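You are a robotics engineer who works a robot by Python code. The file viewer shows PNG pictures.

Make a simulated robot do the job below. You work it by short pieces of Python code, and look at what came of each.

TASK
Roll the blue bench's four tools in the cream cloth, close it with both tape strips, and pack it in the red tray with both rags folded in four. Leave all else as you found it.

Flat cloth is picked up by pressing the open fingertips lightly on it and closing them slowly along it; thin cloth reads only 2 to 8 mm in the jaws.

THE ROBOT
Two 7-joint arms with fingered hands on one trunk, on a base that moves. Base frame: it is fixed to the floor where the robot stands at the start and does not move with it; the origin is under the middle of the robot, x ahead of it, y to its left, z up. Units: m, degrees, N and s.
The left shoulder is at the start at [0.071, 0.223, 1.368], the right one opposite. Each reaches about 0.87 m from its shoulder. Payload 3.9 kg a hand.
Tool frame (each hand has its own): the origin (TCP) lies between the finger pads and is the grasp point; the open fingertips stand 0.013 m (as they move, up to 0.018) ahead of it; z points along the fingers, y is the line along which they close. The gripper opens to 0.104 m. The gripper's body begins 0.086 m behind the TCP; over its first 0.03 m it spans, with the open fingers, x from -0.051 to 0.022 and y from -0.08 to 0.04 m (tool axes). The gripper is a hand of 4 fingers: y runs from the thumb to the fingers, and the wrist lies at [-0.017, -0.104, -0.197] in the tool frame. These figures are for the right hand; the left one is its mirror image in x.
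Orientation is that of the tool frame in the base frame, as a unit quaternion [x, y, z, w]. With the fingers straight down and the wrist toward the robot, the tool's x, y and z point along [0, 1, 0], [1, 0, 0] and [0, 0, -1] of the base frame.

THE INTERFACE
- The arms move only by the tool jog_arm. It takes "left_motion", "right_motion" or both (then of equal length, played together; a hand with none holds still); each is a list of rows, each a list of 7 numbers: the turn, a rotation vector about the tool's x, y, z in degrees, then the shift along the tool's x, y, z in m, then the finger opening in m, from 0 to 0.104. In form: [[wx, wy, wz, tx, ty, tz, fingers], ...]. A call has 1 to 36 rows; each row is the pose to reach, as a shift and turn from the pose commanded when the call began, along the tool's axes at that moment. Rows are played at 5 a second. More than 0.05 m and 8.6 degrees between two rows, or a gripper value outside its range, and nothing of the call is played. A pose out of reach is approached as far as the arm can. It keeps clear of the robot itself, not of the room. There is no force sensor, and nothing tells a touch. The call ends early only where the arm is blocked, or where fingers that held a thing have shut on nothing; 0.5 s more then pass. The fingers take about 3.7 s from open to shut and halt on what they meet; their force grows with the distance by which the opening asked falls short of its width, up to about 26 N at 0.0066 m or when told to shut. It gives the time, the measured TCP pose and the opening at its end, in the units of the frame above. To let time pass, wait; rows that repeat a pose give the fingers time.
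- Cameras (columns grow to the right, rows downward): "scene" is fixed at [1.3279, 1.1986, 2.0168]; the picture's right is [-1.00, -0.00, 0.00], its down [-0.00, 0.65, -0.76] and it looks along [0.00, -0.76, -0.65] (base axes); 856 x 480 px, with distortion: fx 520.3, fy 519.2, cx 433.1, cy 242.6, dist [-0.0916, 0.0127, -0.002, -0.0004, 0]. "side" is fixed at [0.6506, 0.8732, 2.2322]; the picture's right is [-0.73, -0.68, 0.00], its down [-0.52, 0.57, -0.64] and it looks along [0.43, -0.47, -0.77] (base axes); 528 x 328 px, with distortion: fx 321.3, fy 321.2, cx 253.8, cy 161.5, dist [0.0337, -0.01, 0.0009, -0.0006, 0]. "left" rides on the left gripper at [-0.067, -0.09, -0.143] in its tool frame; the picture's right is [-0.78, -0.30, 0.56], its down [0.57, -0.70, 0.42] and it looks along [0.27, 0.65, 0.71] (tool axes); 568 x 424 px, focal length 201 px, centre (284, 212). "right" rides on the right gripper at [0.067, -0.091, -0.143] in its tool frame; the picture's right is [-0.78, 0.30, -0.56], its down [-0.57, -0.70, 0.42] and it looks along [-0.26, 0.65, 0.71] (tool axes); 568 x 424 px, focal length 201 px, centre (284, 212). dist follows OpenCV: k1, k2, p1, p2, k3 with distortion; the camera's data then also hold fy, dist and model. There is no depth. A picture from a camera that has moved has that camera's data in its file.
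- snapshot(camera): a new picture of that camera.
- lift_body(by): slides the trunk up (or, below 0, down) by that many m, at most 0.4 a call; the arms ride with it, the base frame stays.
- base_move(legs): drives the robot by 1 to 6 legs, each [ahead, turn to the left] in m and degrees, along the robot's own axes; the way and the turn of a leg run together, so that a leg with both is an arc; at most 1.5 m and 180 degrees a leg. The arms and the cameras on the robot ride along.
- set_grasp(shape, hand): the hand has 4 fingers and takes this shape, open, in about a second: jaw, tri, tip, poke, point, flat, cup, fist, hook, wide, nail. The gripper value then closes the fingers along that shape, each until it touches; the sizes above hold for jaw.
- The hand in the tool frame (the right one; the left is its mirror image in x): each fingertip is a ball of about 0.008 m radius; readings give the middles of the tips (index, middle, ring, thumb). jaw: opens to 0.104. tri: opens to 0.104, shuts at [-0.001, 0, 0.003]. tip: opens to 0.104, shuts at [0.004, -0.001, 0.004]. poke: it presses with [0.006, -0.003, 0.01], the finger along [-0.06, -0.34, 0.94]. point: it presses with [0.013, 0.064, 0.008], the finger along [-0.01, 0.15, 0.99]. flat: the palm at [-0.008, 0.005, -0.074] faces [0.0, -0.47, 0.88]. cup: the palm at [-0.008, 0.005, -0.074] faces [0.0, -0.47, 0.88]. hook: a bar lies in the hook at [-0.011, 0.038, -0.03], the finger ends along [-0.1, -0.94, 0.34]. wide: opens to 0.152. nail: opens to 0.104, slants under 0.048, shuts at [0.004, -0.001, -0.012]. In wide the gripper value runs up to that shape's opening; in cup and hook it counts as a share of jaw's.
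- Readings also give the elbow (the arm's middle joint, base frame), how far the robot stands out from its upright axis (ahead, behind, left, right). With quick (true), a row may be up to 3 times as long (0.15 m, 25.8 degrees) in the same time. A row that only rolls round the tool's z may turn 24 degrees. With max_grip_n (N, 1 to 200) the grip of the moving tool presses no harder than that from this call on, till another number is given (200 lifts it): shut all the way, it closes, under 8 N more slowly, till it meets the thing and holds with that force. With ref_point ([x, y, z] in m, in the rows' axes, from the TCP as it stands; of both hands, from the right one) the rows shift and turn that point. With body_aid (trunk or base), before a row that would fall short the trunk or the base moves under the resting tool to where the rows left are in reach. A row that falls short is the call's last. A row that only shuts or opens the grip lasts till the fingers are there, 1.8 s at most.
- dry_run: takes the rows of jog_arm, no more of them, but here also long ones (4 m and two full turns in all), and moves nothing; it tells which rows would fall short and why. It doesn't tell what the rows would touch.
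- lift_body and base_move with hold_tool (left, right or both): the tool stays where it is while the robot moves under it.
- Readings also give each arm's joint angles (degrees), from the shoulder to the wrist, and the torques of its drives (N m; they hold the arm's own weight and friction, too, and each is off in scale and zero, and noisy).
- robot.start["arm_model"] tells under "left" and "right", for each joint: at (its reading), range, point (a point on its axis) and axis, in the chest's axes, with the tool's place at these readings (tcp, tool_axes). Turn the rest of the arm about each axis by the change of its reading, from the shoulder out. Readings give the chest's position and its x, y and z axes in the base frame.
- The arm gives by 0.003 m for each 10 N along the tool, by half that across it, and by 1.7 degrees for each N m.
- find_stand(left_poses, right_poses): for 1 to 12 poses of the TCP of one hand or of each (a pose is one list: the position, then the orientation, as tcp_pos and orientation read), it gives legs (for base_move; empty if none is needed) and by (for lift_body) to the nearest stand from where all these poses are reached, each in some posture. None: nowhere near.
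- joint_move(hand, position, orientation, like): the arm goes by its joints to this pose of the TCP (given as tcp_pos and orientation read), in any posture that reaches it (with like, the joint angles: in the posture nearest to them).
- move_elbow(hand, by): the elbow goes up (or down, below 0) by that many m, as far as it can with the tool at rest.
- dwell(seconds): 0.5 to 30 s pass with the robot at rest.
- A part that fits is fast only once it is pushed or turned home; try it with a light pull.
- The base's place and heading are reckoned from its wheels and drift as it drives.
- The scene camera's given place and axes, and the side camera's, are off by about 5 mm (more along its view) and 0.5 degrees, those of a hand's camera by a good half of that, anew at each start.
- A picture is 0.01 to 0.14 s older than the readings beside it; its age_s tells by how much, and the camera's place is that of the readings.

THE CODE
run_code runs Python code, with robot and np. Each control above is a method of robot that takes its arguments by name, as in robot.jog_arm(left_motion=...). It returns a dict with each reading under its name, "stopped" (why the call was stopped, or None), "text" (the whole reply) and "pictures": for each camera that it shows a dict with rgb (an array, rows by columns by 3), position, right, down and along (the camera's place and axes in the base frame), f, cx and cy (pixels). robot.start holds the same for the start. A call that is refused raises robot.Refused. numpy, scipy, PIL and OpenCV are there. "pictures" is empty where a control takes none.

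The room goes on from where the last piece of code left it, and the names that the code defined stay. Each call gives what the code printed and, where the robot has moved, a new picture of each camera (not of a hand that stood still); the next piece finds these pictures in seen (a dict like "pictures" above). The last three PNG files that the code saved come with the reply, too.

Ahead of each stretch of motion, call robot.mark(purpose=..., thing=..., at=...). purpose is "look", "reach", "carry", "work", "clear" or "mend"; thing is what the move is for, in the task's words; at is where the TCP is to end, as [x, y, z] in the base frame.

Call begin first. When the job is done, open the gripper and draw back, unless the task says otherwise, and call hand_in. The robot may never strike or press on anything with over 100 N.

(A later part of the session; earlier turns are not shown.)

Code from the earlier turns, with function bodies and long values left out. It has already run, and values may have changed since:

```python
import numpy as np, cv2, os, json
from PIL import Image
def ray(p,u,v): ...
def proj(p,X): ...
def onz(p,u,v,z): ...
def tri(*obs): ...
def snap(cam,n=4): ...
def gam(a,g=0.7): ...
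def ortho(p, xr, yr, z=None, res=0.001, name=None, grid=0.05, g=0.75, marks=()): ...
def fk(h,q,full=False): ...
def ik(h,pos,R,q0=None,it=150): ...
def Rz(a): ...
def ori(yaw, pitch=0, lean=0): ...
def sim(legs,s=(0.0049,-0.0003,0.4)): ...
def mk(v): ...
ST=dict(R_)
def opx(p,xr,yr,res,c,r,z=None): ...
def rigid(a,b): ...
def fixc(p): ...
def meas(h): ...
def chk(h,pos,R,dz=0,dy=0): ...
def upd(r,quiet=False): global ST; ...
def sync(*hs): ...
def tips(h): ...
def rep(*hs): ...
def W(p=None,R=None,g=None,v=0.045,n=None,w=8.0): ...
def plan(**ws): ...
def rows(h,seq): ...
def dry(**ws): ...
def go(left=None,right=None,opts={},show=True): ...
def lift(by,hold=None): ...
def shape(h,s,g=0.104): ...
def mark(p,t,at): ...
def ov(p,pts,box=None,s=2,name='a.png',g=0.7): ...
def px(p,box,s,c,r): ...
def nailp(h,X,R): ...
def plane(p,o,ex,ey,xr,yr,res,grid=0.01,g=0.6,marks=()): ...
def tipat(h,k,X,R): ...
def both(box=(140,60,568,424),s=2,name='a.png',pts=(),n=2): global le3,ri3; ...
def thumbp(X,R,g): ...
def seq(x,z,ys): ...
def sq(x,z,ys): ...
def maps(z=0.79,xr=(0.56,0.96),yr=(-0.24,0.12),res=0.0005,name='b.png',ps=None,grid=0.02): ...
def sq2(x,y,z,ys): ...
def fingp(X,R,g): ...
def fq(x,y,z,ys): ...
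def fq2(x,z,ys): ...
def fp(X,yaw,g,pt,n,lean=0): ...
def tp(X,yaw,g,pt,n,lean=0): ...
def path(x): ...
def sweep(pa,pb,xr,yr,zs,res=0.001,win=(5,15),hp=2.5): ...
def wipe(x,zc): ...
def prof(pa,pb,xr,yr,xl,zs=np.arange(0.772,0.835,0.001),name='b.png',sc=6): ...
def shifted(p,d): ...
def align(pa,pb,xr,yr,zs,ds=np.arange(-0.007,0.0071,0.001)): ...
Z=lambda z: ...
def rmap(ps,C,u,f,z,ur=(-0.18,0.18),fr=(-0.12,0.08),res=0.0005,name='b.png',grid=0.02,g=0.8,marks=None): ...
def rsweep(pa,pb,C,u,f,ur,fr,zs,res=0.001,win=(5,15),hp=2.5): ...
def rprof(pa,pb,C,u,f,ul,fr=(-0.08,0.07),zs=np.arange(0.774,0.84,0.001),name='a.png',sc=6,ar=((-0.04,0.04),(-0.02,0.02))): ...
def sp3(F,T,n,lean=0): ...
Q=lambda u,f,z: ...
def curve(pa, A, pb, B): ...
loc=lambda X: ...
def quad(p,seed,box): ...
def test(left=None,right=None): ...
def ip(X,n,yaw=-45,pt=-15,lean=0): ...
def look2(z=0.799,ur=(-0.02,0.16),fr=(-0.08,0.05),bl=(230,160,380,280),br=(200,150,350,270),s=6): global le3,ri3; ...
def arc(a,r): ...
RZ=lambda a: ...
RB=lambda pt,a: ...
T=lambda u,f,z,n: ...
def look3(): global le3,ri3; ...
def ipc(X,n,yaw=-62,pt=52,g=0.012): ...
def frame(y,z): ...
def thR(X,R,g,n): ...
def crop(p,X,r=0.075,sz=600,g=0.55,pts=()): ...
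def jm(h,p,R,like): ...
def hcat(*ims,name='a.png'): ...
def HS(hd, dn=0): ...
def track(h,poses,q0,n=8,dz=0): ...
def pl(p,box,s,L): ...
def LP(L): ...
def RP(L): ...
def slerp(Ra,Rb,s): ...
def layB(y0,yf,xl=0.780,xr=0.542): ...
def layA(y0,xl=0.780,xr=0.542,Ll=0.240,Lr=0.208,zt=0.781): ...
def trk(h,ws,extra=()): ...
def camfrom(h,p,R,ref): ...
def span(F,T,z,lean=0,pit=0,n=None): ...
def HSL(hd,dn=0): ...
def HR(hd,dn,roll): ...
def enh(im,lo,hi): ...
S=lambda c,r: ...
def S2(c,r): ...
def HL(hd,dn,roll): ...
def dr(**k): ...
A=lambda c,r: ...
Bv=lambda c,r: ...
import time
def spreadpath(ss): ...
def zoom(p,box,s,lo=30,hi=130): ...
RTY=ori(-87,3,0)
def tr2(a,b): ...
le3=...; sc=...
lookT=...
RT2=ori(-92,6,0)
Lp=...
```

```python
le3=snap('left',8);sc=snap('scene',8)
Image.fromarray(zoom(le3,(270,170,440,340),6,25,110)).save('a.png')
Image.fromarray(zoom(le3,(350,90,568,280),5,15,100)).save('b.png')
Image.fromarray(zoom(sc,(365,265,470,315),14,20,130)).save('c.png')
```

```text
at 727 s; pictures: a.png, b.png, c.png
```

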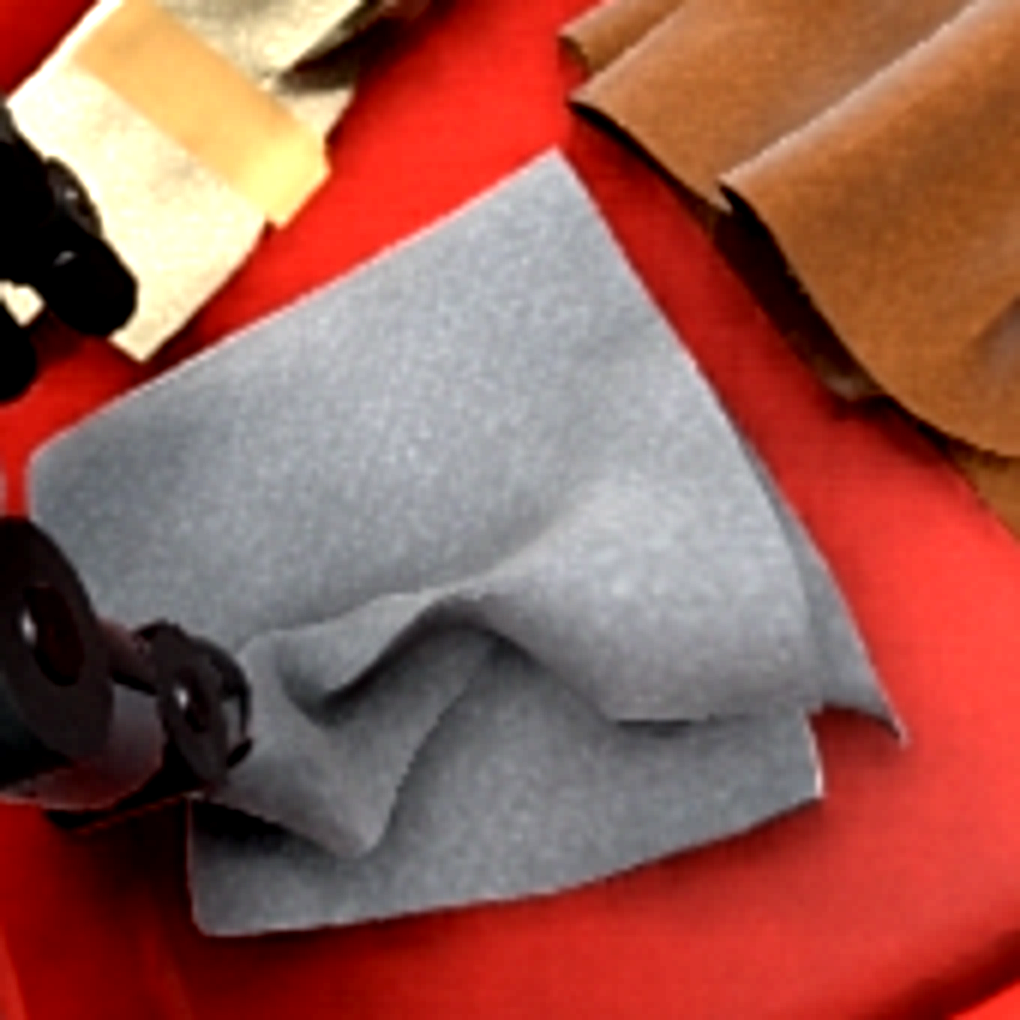

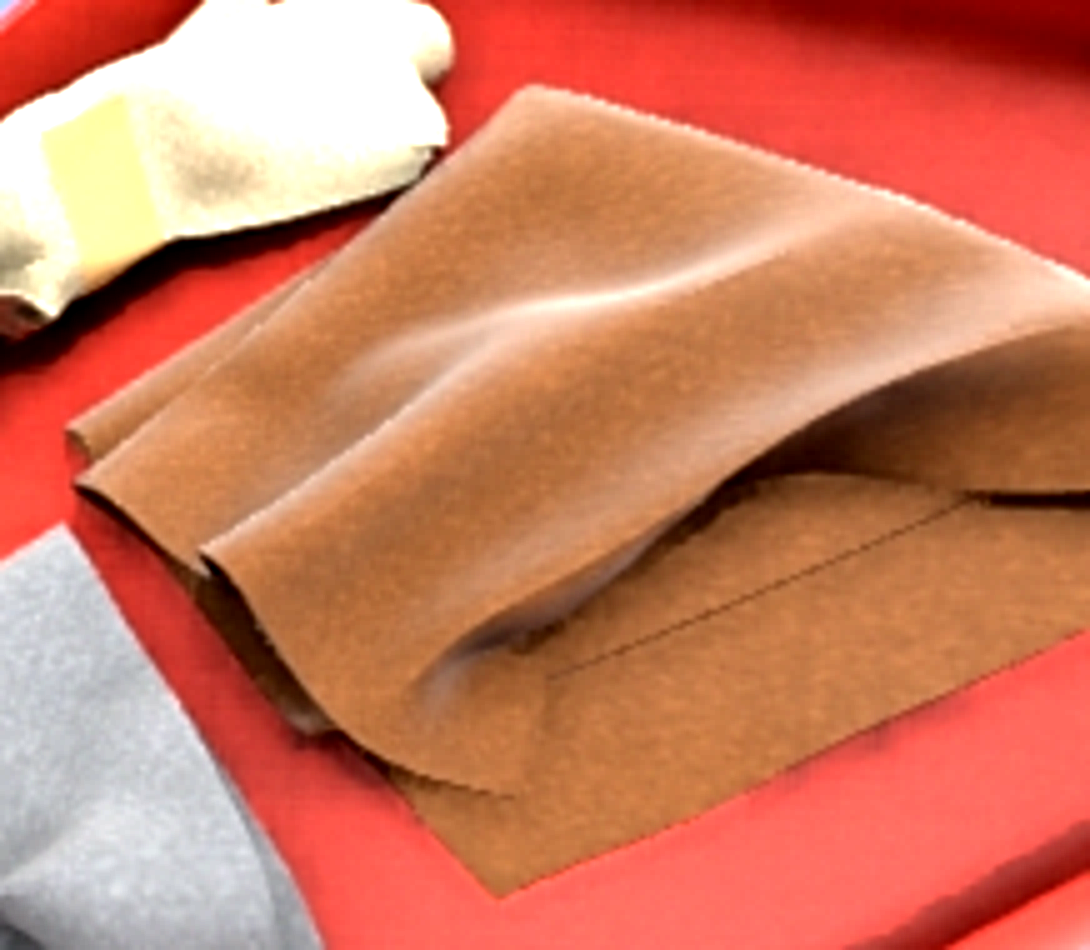

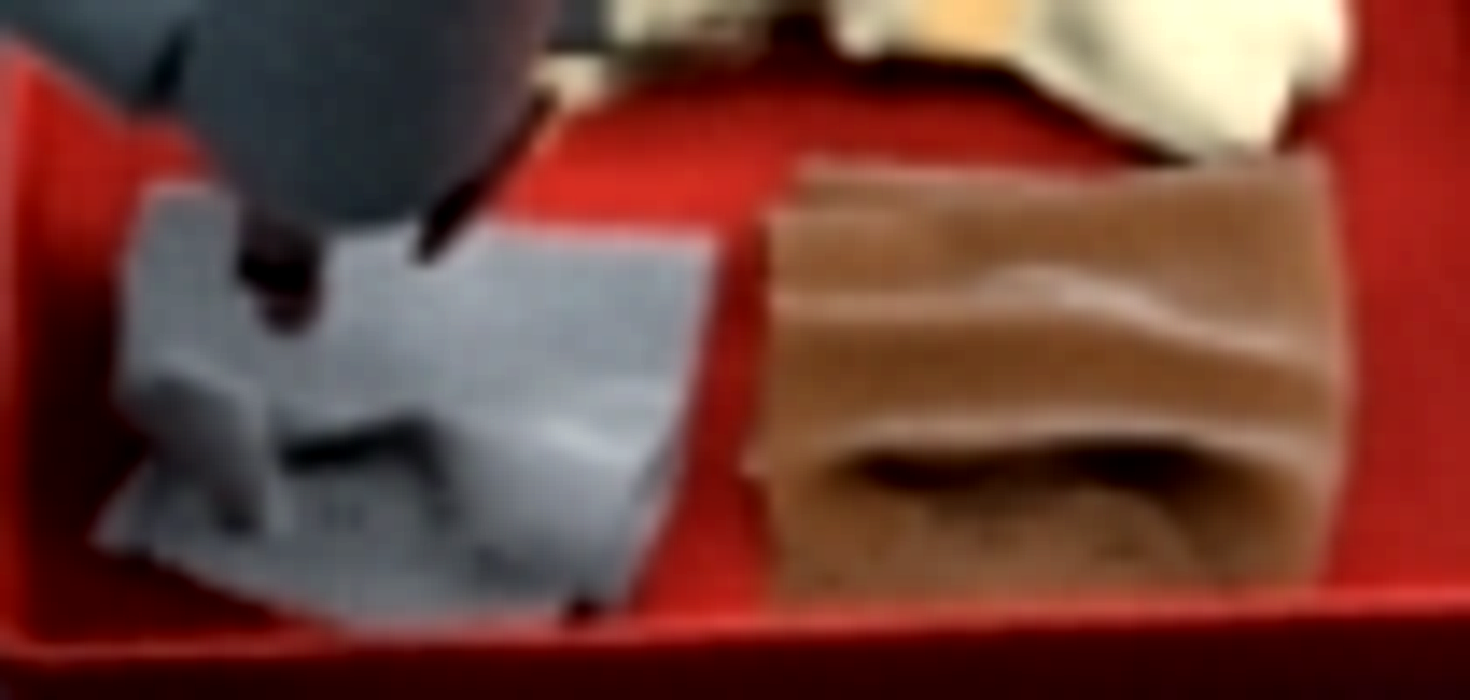

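```python
Image.fromarray(ortho(le3,(1.20,1.54),(-0.09,0.12),z=0.795,res=0.00025,grid=0.01,marks=[])).save('b.png')
Lp=[span((1.468,0.043),(1.403,0.052),0.84),span((1.468,0.043),(1.403,0.052),0.797),span((1.50,0.043),(1.403,0.052),0.797,n=4),span((1.50,0.043),(1.403,0.052),0.85),span((1.328,0.05),(1.243,0.066),0.85),span((1.328,0.05),(1.243,0.066),0.797)]
print(dr(left=Lp));trk('left',Lp)
```

```text
every row is in reach
([36.0, 94.0, -98.0, 85.0, 59.0, 17.0, 37.0], np.float64(0.0), 17, [1.35, 0.32, 1.34])
([66.0, 72.0, -144.0, 72.0, 161.0, 9.0, 34.0], np.float64(0.137), 5, [1.31, 0.21, 1.32])
([60.0, 62.0, -144.0, 61.0, 161.0, 4.0, 41.0], np.float64(0.135), 4, [1.29, 0.19, 1.28])
([56.0, 57.0, -144.0, 49.0, 161.0, -6.0, 47.0], np.float64(0.126), 0, [1.28, 0.18, 1.25])
([65.0, 70.0, -144.0, 66.0, 161.0, 2.0, 38.0], np.float64(0.138), 0, [1.31, 0.2, 1.31])
([71.0, 83.0, -144.0, 111.0, 161.0, 45.0, 17.0], np.float64(0.175), 9, [1.33, 0.25, 1.36])
([66.0, 71.0, -144.0, 99.0, 161.0, 38.0, 28.0], np.float64(0.174), 38, [1.31, 0.2, 1.32])
at 727 s; pictures: scene, side, b.png
```

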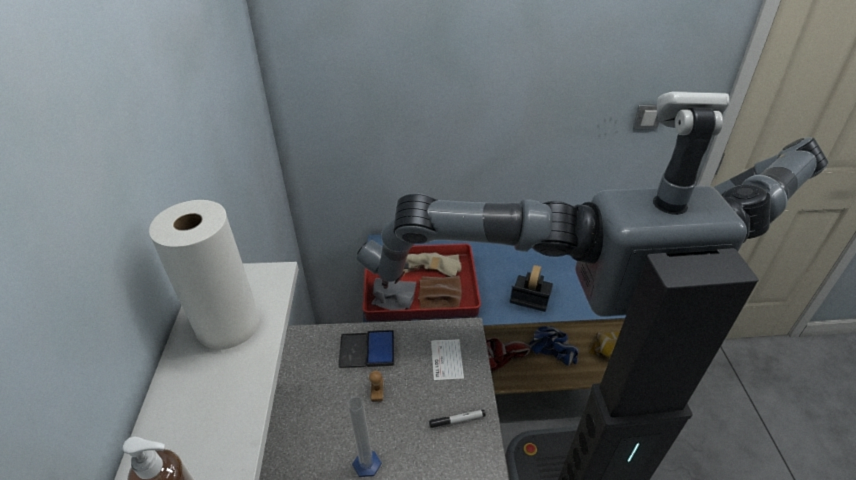

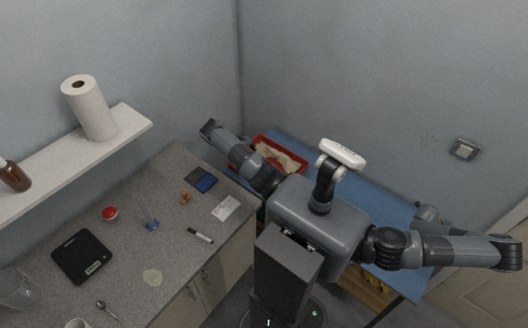

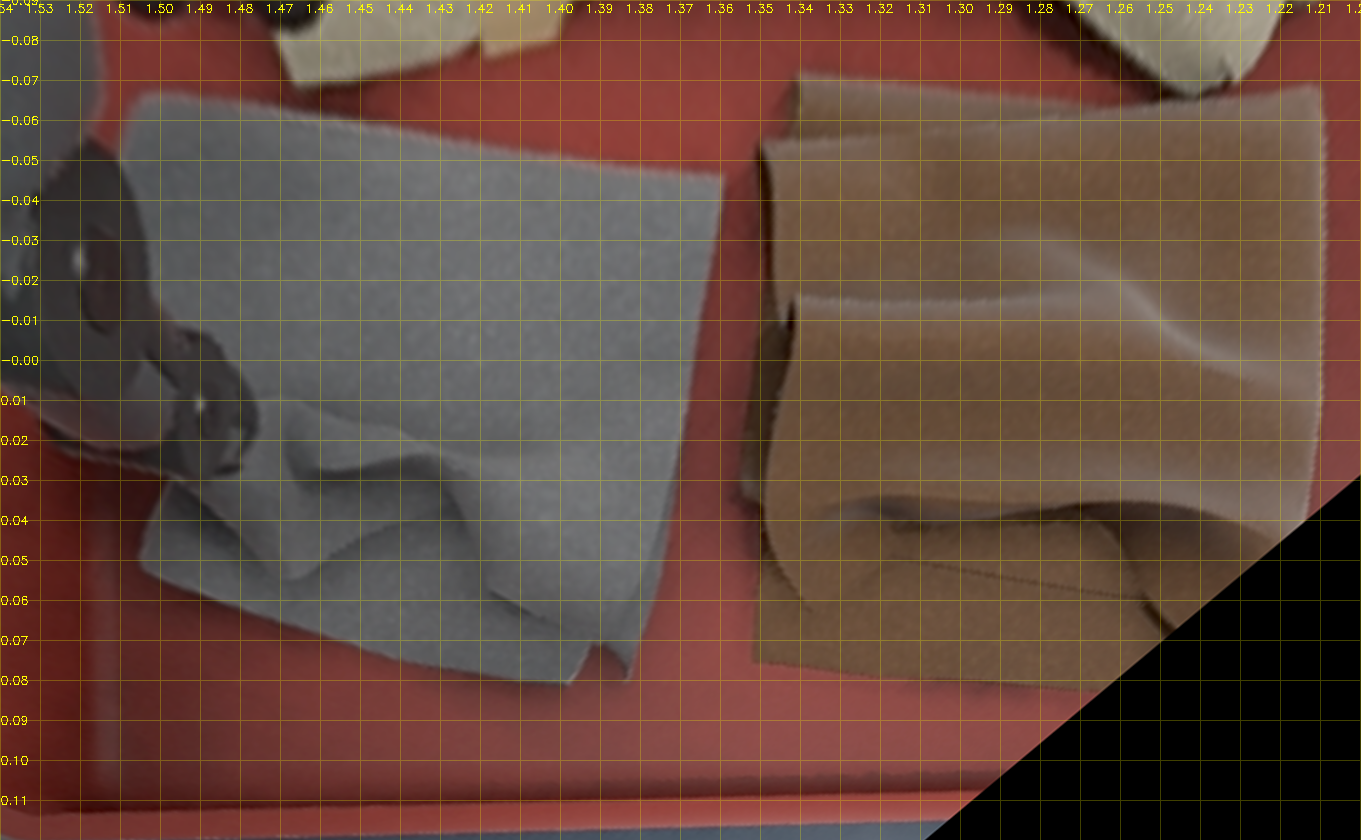

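```python
Fg=(1.469,0.037);Tg=(1.403,0.052)
a=span(Fg,Tg,0.835);a['w']=7
mark('mend','grey rag: smooth the tucked end',[1.436,0.045,0.797])
r=go(left=[a])
lookT()
```

```text
left hand out of reach, approached as far as the arm can: row 6 (row 6: joint 3, 5 at its end (1 is at the shoulder); short by 0.004 m and 6.0 degrees)|left joints allow a turn about the tool's z of: [10.0, 0.0]
left p [1.4461 0.0302 0.8603] err mm [ 10.1 -14.3  25.3] deg [ -2.1  -0.9 -45.7] gap 0.0508 
   q [80.2, 81.3, -145.6, 89.3, 164.7, 20.0, -20.5] tq [9.87, 4.63, 2.88, -2.28, -0.27, 0.58, -0.02] elb [1.3179, 0.2271, 1.3781] 
   tips [[1.455, -0.0035, 0.8581], [1.4726, 0.007, 0.8565], [1.4673, 0.0538, 0.9139], [1.4292, 0.0592, 0.8555]]
chest [0.8345, 0.4287, 1.3334] t 729.4
resynced
at 729 s; pictures: scene, left, side, a.png, b.png
```

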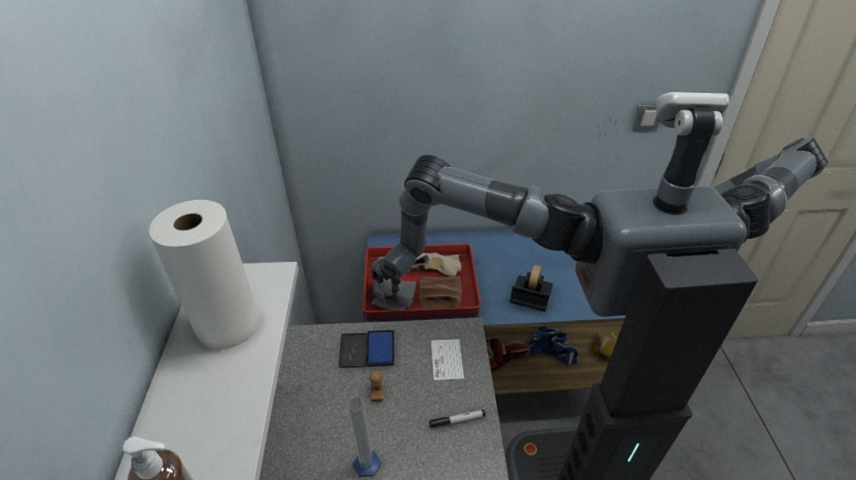

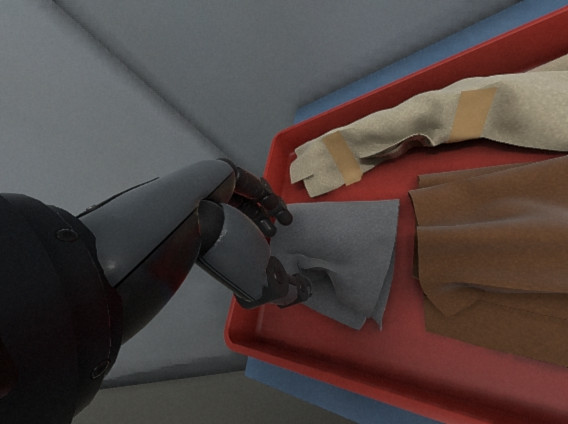

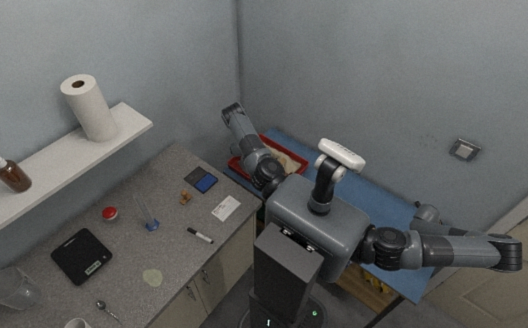

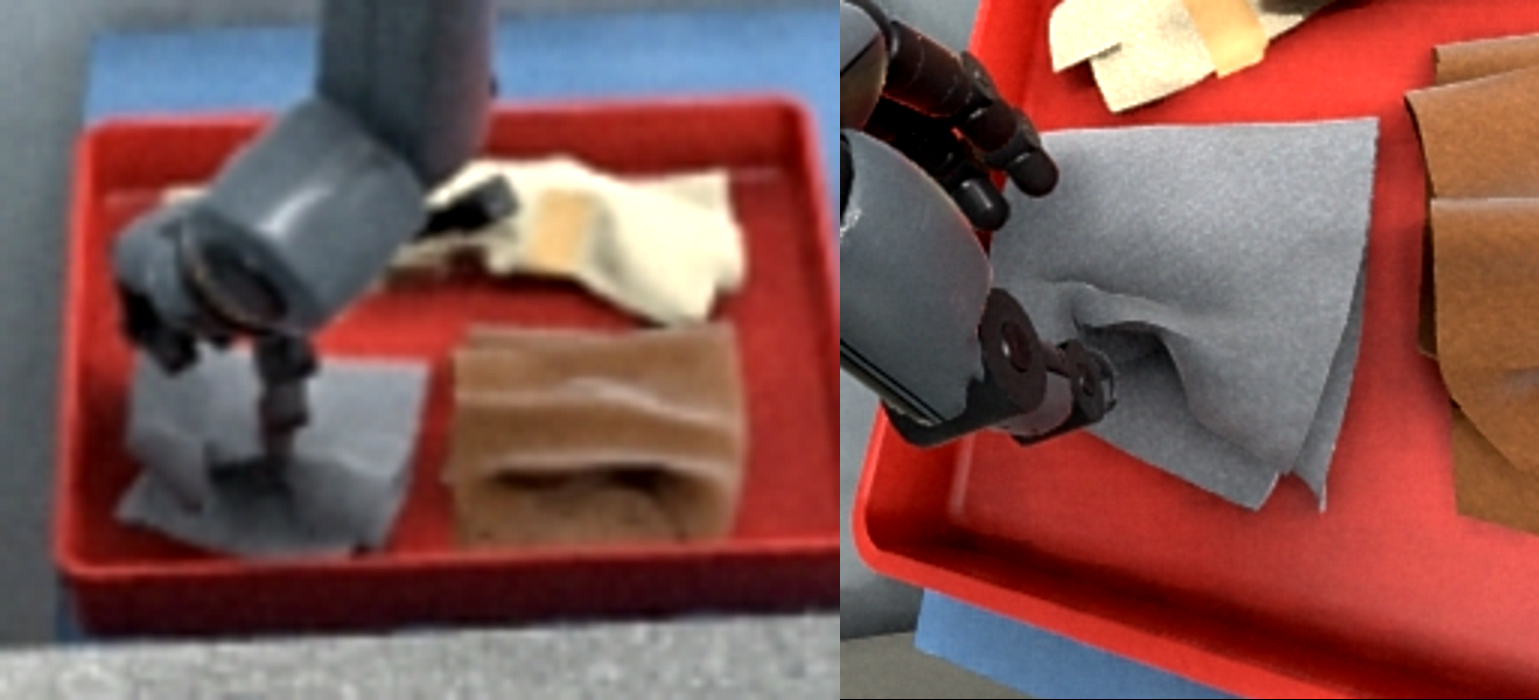

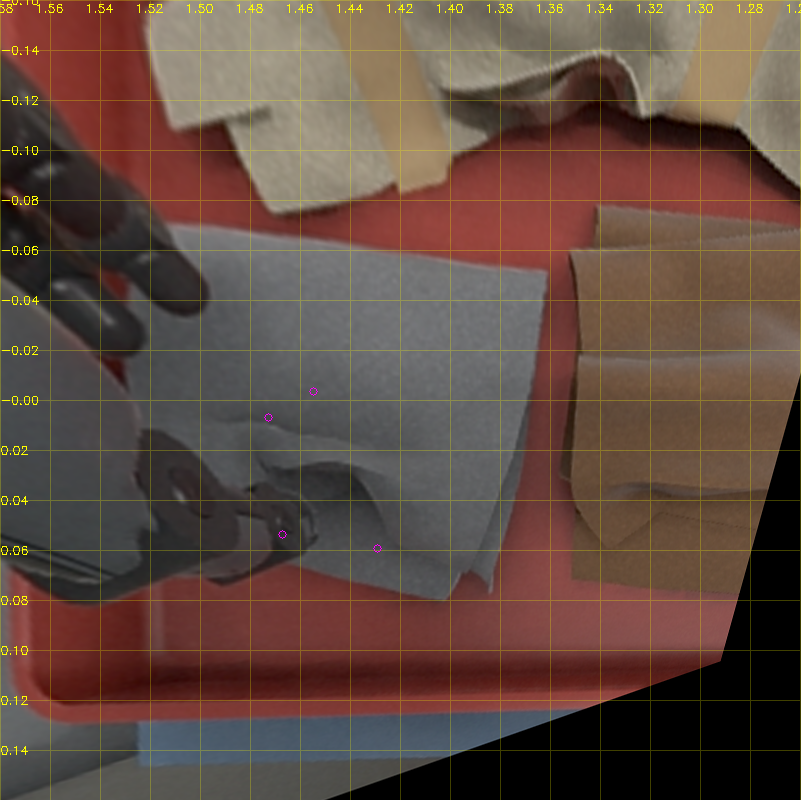

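```python
print([ (j['range']) for j in robot.start['arm_model']['left']['joints']] if 'joints' in robot.start['arm_model']['left'] else robot.start['arm_model']['left'].keys())
print(dr(left=[a]))
for q0 in ([20,88,-85,86,96,27,0],[0,70,-60,85,60,40,20],[-20,60,-40,90,30,50,40],[20,60,-80,90,-60,-50,160]):
    print(q0,track('left',[(np.array(a['p']),a['R'])]*3,q0)[-1])
```

```text
dict_keys(['at', 'range', 'point', 'axis', 'slides', 'tcp', 'tool_axes'])
left hand would fall short: row 1, 2, 3, 4, 5, 6, 7 (row 1: joint 3, 5 at its end (1 is at the shoulder); short by 0.003 m and 6.0 degrees; another posture of the arm reaches the last pose; with body_
[20, 88, -85, 86, 96, 27, 0] ([64.0, 65.0, -144.0, 61.0, 147.0, -5.0, 49.0], np.float64(0.13), 5, [1.29, 0.19, 1.3])
[0, 70, -60, 85, 60, 40, 20] ([69.0, 80.0, -141.0, 94.0, 28.0, -39.0, 159.0], np.float64(0.0), 39, [1.32, 0.23, 1.35])
[-20, 60, -40, 90, 30, 50, 40] ([-2.0, 10.0, 24.0, 84.0, -20.0, -64.0, 57.0], np.float64(0.0), 64, [1.13, 0.36, 1.05])
[20, 60, -80, 90, -60, -50, 160] ([20.0, 84.0, -76.0, 94.0, 27.0, -52.0, 133.0], np.float64(0.0), 52, [1.34, 0.32, 1.29])
at 729 s; pictures: scene, side
```

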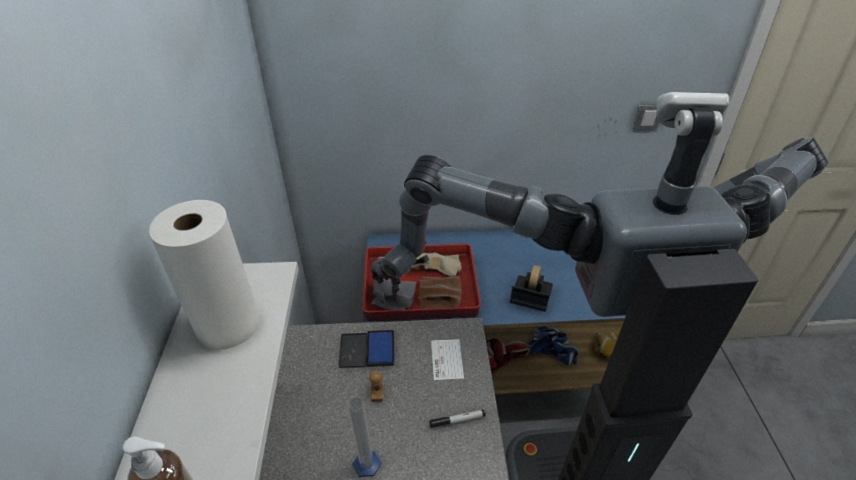

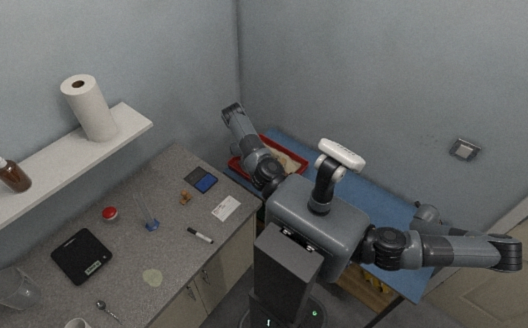

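```python
for F in [(1.400,0.035),(1.405,0.02),(1.41,0.005),(1.42,-0.005)]:
  for pit in (0,-8):
    T0=(1.467,0.042);T1=(1.497,0.054)
    Lp=[span(F,T0,0.85,pit=pit),span(F,T0,0.797,pit=pit),span(F,T1,0.797,pit=pit,n=5),span(F,T1,0.85,pit=pit)]
    print(F,pit,dr(left=Lp))
trk('left',Lp)
```

```text
(1.4, 0.035) 0 left hand would fall short: row 15, 16, 17, 18, 19, 20, 21, 22, 23, 24 (row 15: joint 3 at its end (1 is at the shoulder); short by 0.001 m and 8.0 degrees; the last pose is in reach with the trunk mo
(1.4, 0.035) -8 left hand would fall short: row 17, 18, 19, 20, 21, 22 (row 17: joint 3 at its end (1 is at the shoulder); short by 0.014 m and 0.0 degrees; another posture of the arm reaches the last pose; with body
(1.405, 0.02) 0 left hand would fall short: row 14, 15, 16, 17, 18, 19, 20, 21, 22 (row 14: joint 3 at its end (1 is at the shoulder); short by 0.019 m and 0.0 degrees; the last pose is in reach with the trunk moved 
(1.405, 0.02) -8 left hand would fall short: row 15, 16, 17, 18, 19, 20 (row 15: joint 3 at its end (1 is at the shoulder); short by 0.007 m and 0.0 degrees; another posture of the arm reaches the last pose; with body
(1.41, 0.005) 0 left hand would fall short: row 14, 15, 16, 17, 18, 19, 20 (row 14: joint 3 at its end (1 is at the shoulder); short by 0.023 m and 0.0 degrees; another posture of the arm reaches the last pose; with 
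(1.41, 0.005) -8 left hand would fall short: row 17, 18, 19 (row 17: joint 3 at its end (1 is at the shoulder); short by 0.005 m and 1.0 degrees; another posture of the arm reaches the last pose; with body_aid the rob
(1.42, -0.005) 0 left hand would fall short: row 13, 14, 15, 16, 17, 18 (row 13: joint 3 at its end (1 is at the shoulder); short by 0.005 m and 2.0 degrees; another posture of the arm reaches the last pose; with body
(1.42, -0.005) -8 left hand would fall short: row 16, 17 (row 16: joint 3 at its end (1 is at the shoulder); short by 0.004 m and 1.0 degrees; another posture of the arm reaches the last pose; with body_aid the robot l
([79.0, 82.0, -144.0, 89.0, 161.0, 20.0, -18.0], np.float64(0.006), 20, [1.32, 0.23, 1.38])
([58.0, 73.0, -141.0, 53.0, 32.0, 49.0, 47.0], np.float64(0.0), 8, [1.32, 0.23, 1.3])
([46.0, 61.0, -139.0, 36.0, 40.0, 54.0, 47.0], np.float64(0.0), 50, [1.3, 0.22, 1.23])
([38.0, 55.0, -144.0, 17.0, 44.0, 65.0, 46.0], np.float64(0.006), 56, [1.28, 0.24, 1.19])
([50.0, 70.0, -133.0, 41.0, 24.0, 58.0, 46.0], np.float64(0.003), 58, [1.32, 0.23, 1.27])
at 729 s; pictures: scene, side
```

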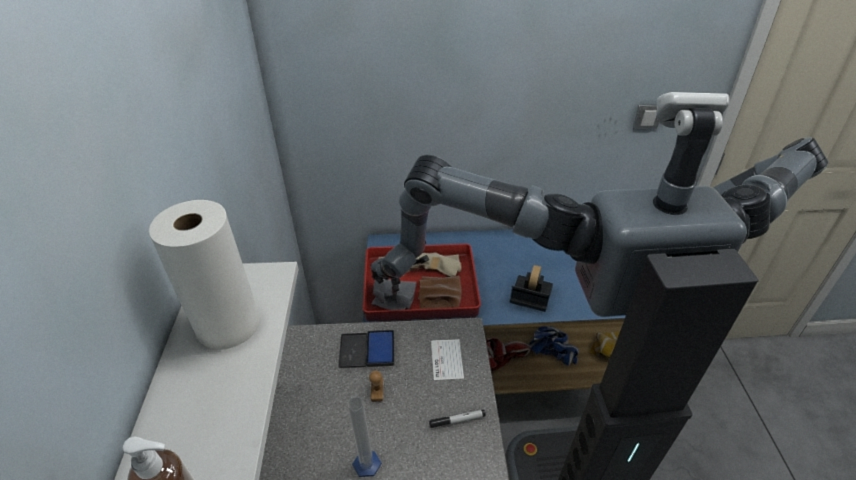

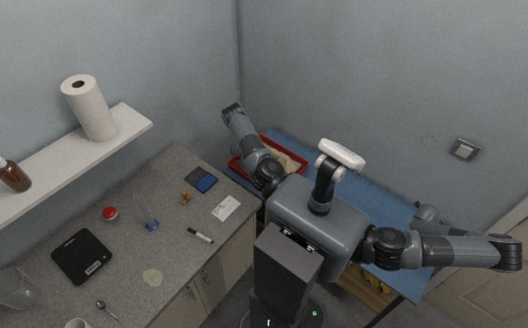

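```python
c=np.array(ST['chest position']);Rc=np.array(ST['chest axes']).T
a=span(Fg,Tg,0.865)
q0=np.array(ST['left_joint angles'],float)
for like in ([69,80,-141,94,28,-39,159],[45,84,-108,96,27,-46,146],[20,84,-76,94,27,-52,133]):
    q1=np.array(track('left',[(np.array(a['p']),a['R'])]*2,like)[-1][0]);print(q1)
    for s in np.linspace(0,1,9):
        o=fk('left',q0+(q1-q0)*s);print('  ',(Rc@o[0]+c).round(3),(Rc@o[1])[:,2].round(2))
```

```text
[  75.   85. -142.   99.   29.  -41.  154.]
   [1.446 0.031 0.86 ] [-0.   -0.04 -1.  ]
   [1.414 0.032 0.854] [-0.2  -0.   -0.98]
   [1.391 0.043 0.849] [-0.34  0.08 -0.94]
   [1.378 0.059 0.844] [-0.42  0.18 -0.89]
   [1.377 0.073 0.841] [-0.43  0.25 -0.87]
   [1.387 0.082 0.84 ] [-0.39  0.28 -0.88]
   [1.403 0.079 0.842] [-0.29  0.26 -0.92]
   [1.421 0.064 0.851] [-0.15  0.16 -0.98]
   [1.433 0.036 0.869] [-0.   -0.01 -1.  ]
[  48.   91. -108.  100.   29.  -48.  142.]
   [1.446 0.031 0.86 ] [-0.   -0.04 -1.  ]
   [1.404 0.034 0.846] [-0.22  0.   -0.97]
   [1.372 0.047 0.836] [-0.38  0.09 -0.92]
   [1.355 0.065 0.829] [-0.46  0.19 -0.87]
   [1.353 0.081 0.825] [-0.48  0.26 -0.84]
   [1.364 0.09  0.823] [-0.43  0.3  -0.85]
   [1.386 0.088 0.828] [-0.33  0.27 -0.9 ]
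   [1.414 0.073 0.841] [-0.17  0.18 -0.97]
   [1.44  0.045 0.868] [ 0.01 -0.01 -1.  ]
[ 21.  89. -75. 100.  29. -53. 132.]
   [1.446 0.031 0.86 ] [-0.   -0.04 -1.  ]
   [1.389 0.033 0.836] [-0.25  0.01 -0.97]
   [1.345 0.046 0.821] [-0.42  0.1  -0.9 ]
   [1.32  0.063 0.812] [-0.51  0.21 -0.84]
   [1.314 0.079 0.806] [-0.52  0.28 -0.8 ]
   [1.326 0.087 0.804] [-0.48  0.31 -0.82]
   [1.353 0.086 0.809] [-0.38  0.29 -0.88]
   [1.389 0.072 0.826] [-0.22  0.19 -0.96]
   [1.429 0.047 0.86 ] [-0.01  0.01 -1.  ]
at 729 s; pictures: none, as the robot has not moved
```

```python
a=span(Fg,Tg,0.915)
like=track('left',[(np.array(a['p']),a['R'])]*2,[69,80,-135,94,28,-39,150])[-1];print(like)
mark('mend','grey rag: smooth the tucked end',[float(x) for x in a['p']])
r=jm('left',a['p'],a['R'],like[0])
Fg1=(1.500,0.040)
Lp=[span(Fg,Tg,0.825),span(Fg,Tg,0.797,n=3),span(Fg1,Tg,0.797,n=6),span(Fg1,Tg,0.85)]
print(dr(left=Lp))
lookT()
```

```text
([78.0, 95.0, -138.0, 107.0, 32.0, -46.0, 142.0], np.float64(0.0), 46, [1.34, 0.29, 1.4])
None
left p [1.4351 0.0444 0.9149] err mm [0. 0. 0.] deg [0. 0. 0.] gap 0.0508 
   q [72.1, 96.5, -130.5, 107.1, 32.5, -47.3, 140.4] tq [7.61, 5.83, 5.44, -1.22, -0.6, -0.36, 0.04] elb [1.3401, 0.2971, 1.3901] 
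   tips [[1.4653, 0.0272, 0.9113], [1.4701, 0.0472, 0.9102], [1.4347, 0.0745, 0.9694], [1.4024, 0.0528, 0.9114]]
chest [0.834, 0.4283, 1.3336] t 732.8
every row is in reach
at 733 s; pictures: scene, left, side, a.png, b.png
```

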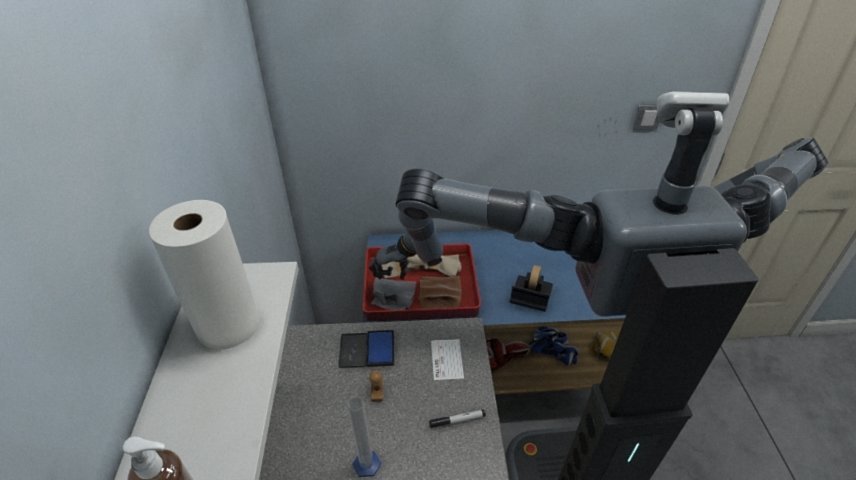

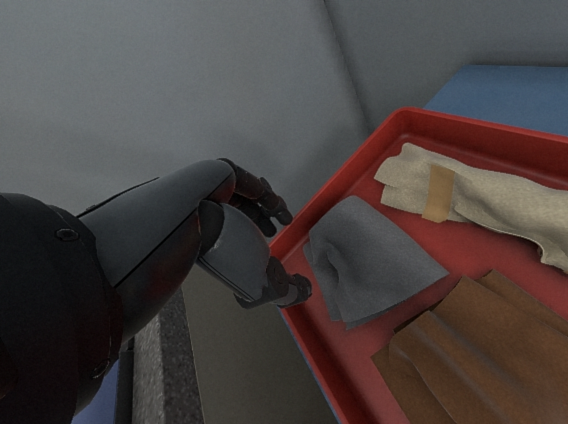

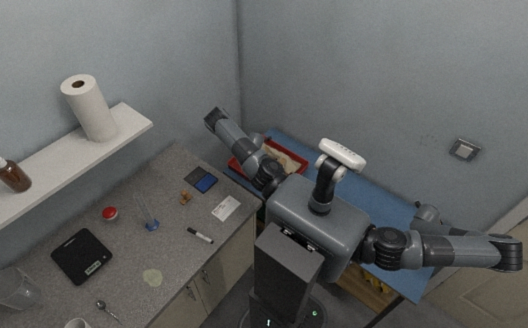

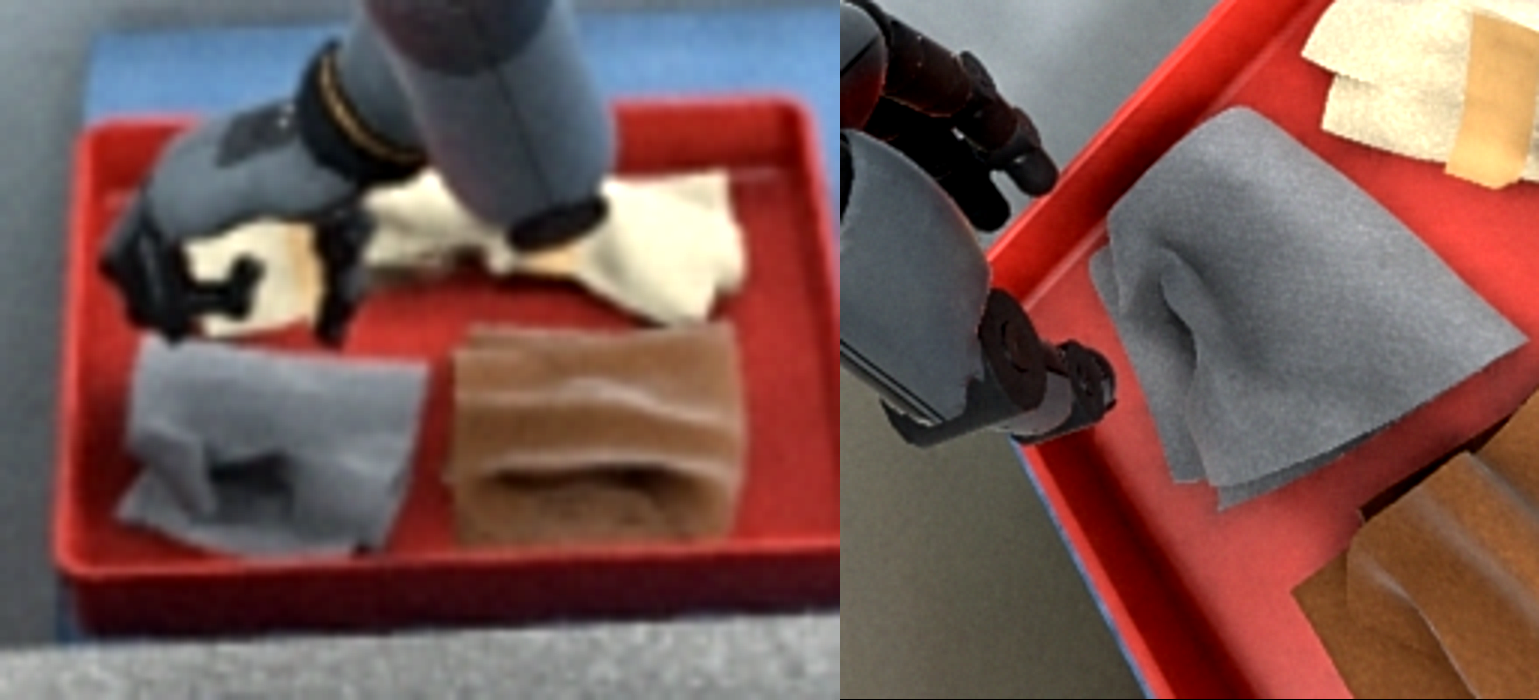

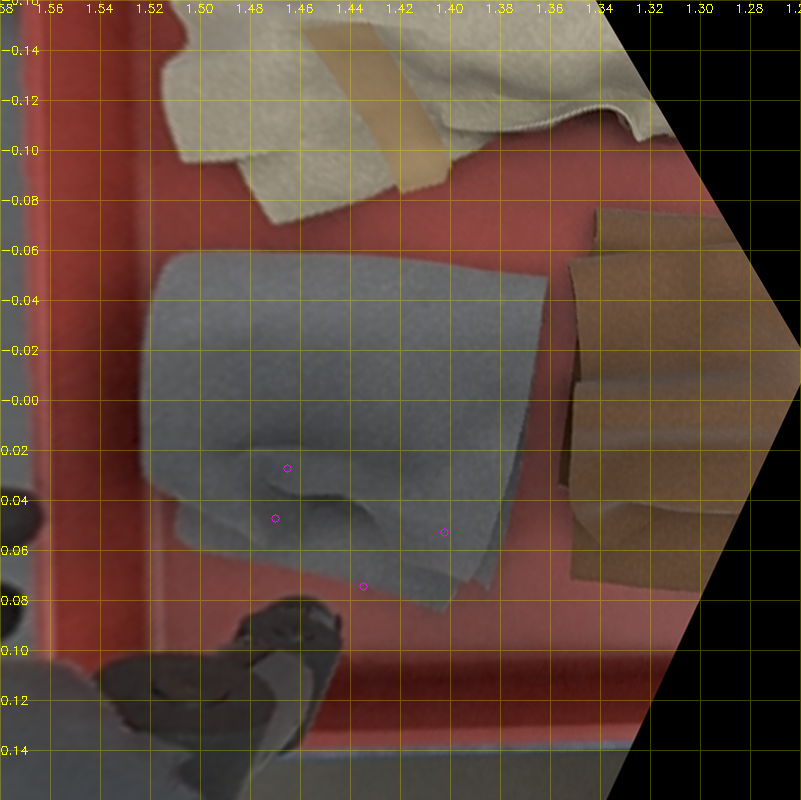

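```python
Fg=(1.469,0.038);Fg1=(1.496,0.045);Tg=(1.403,0.053)
Lp=[span(Fg,Tg,0.825),span(Fg,Tg,0.797,n=4),span(Fg1,Tg,0.797,n=6),W(n=1)]
if test(left=Lp):
    mark('mend','grey rag: smooth the tucked end',[1.45,0.049,0.797])
    r=go(left=Lp)
    lookT()
```

```text
ok
left joints allow a turn about the tool's z of: [40.0, -80.0]
left p [1.4489 0.0485 0.7993] err mm [-0.6 -0.5  2.3] deg [-0.2  0.   0.1] gap 0.0799 
   q [47.5, 78.0, -114.2, 85.6, 34.7, -44.5, 150.5] tq [7.35, 8.75, 3.3, -1.92, -0.04, -0.52, 0.01] elb [1.328, 0.2539, 1.2952] 
   tips [[1.4983, 0.0333, 0.7946], [1.4956, 0.0562, 0.7949], [1.4442, 0.0785, 0.8537], [1.3981, 0.0528, 0.7978]]
chest [0.8329, 0.4288, 1.333] t 735.8
at 736 s; pictures: scene, left, side, a.png, b.png
```

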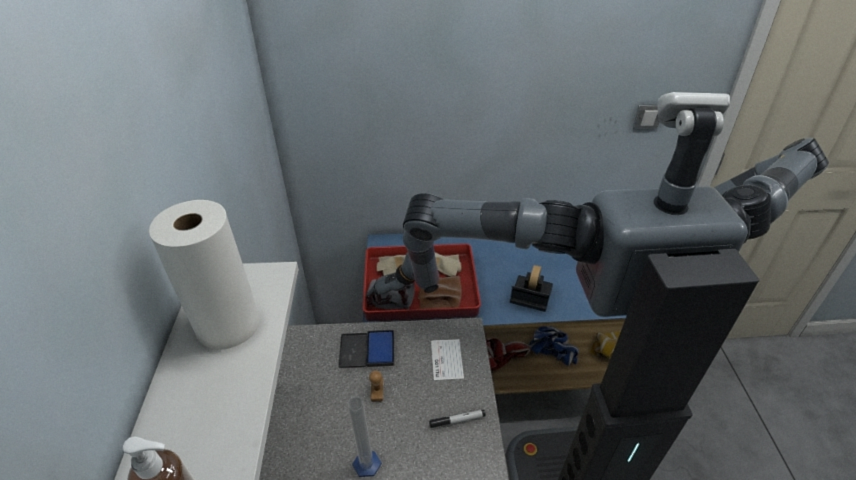

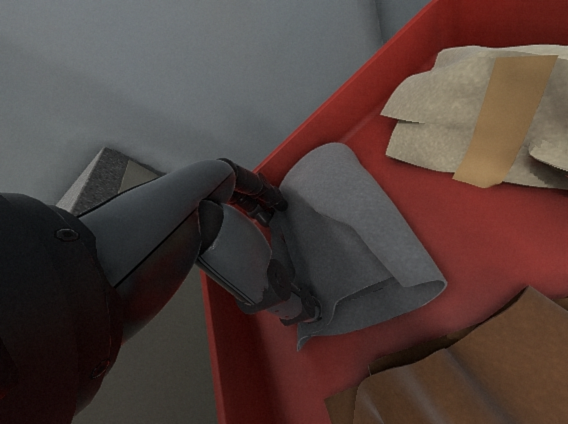

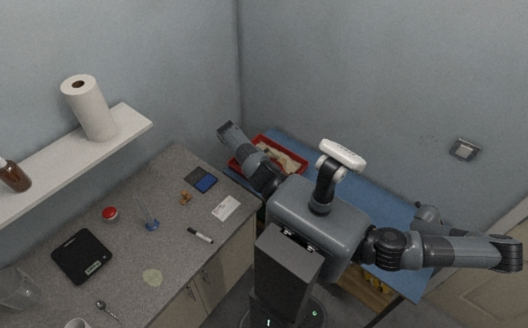

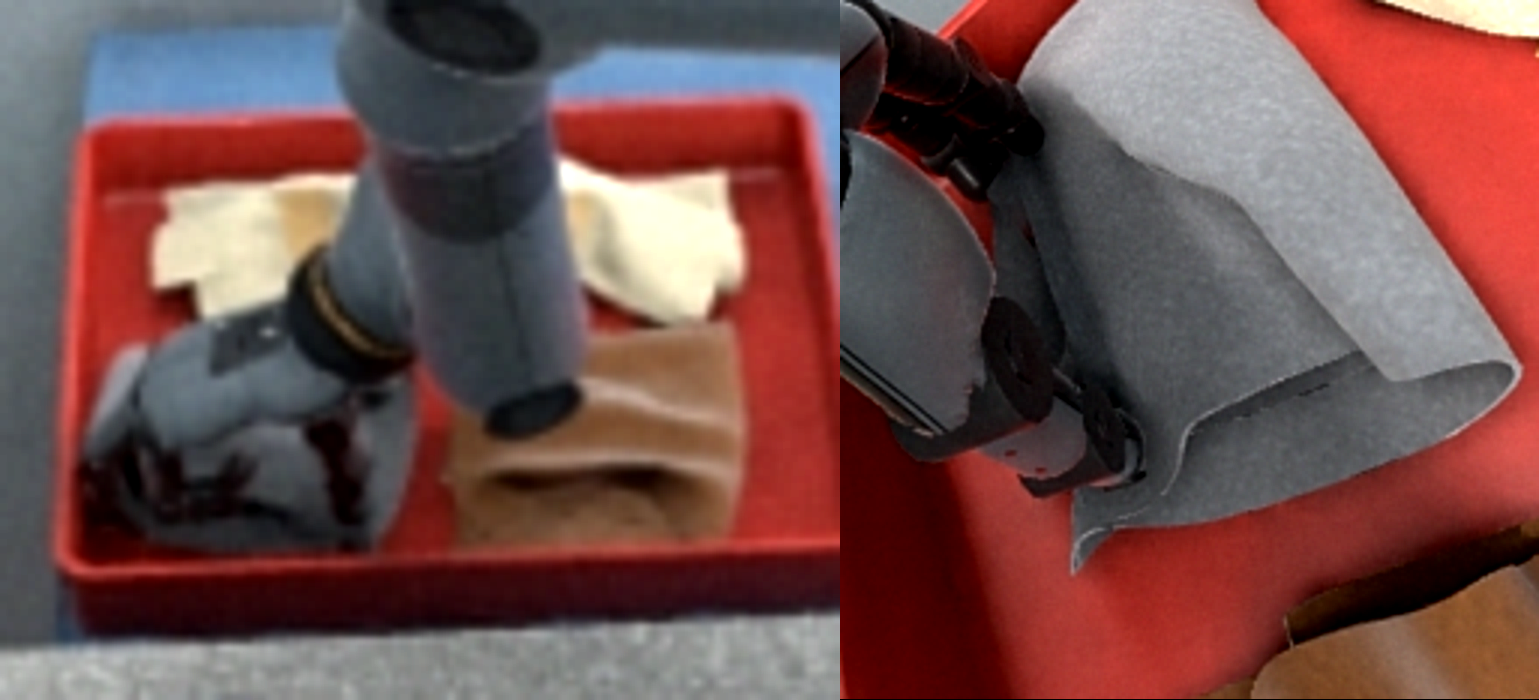

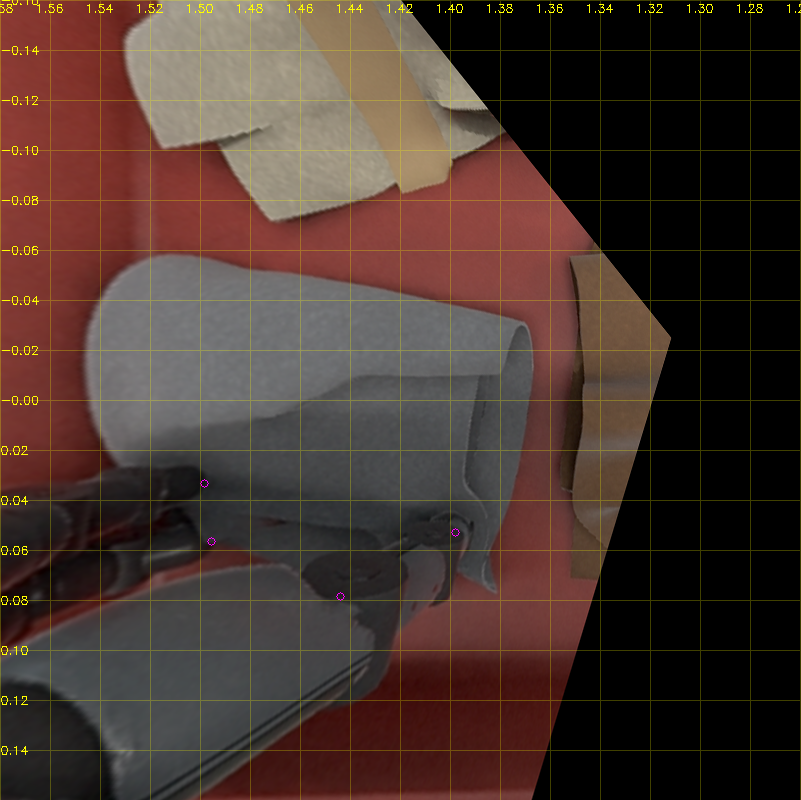

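```python
Lp=[span((1.494,0.045),Tg,0.815,n=3),span((1.485,0.045),Tg,0.875)]
if test(left=Lp):
    mark('clear','grey rag',[1.444,0.049,0.875])
    r=go(left=Lp)
    time.sleep(0.8)
    lookT()
```

```text
ok
left joints allow a turn about the tool's z of: [50.0, -120.0]
left p [1.4447 0.0487 0.8746] err mm [ 0.7 -0.3 -0.4] deg [0.  0.  0.4] gap 0.0688 
   q [55.1, 90.8, -114.3, 100.6, 36.4, -50.3, 144.2] tq [7.87, 8.26, 5.42, -1.49, -0.48, -0.44, -0.03] elb [1.3411, 0.2851, 1.3529] 
   tips [[1.4842, 0.034, 0.8709], [1.4856, 0.0566, 0.8713], [1.4402, 0.0785, 0.9291], [1.4025, 0.0525, 0.8717]]
chest [0.8342, 0.4276, 1.3329] t 737.4
at 737 s; pictures: scene, left, side, a.png, b.png
```

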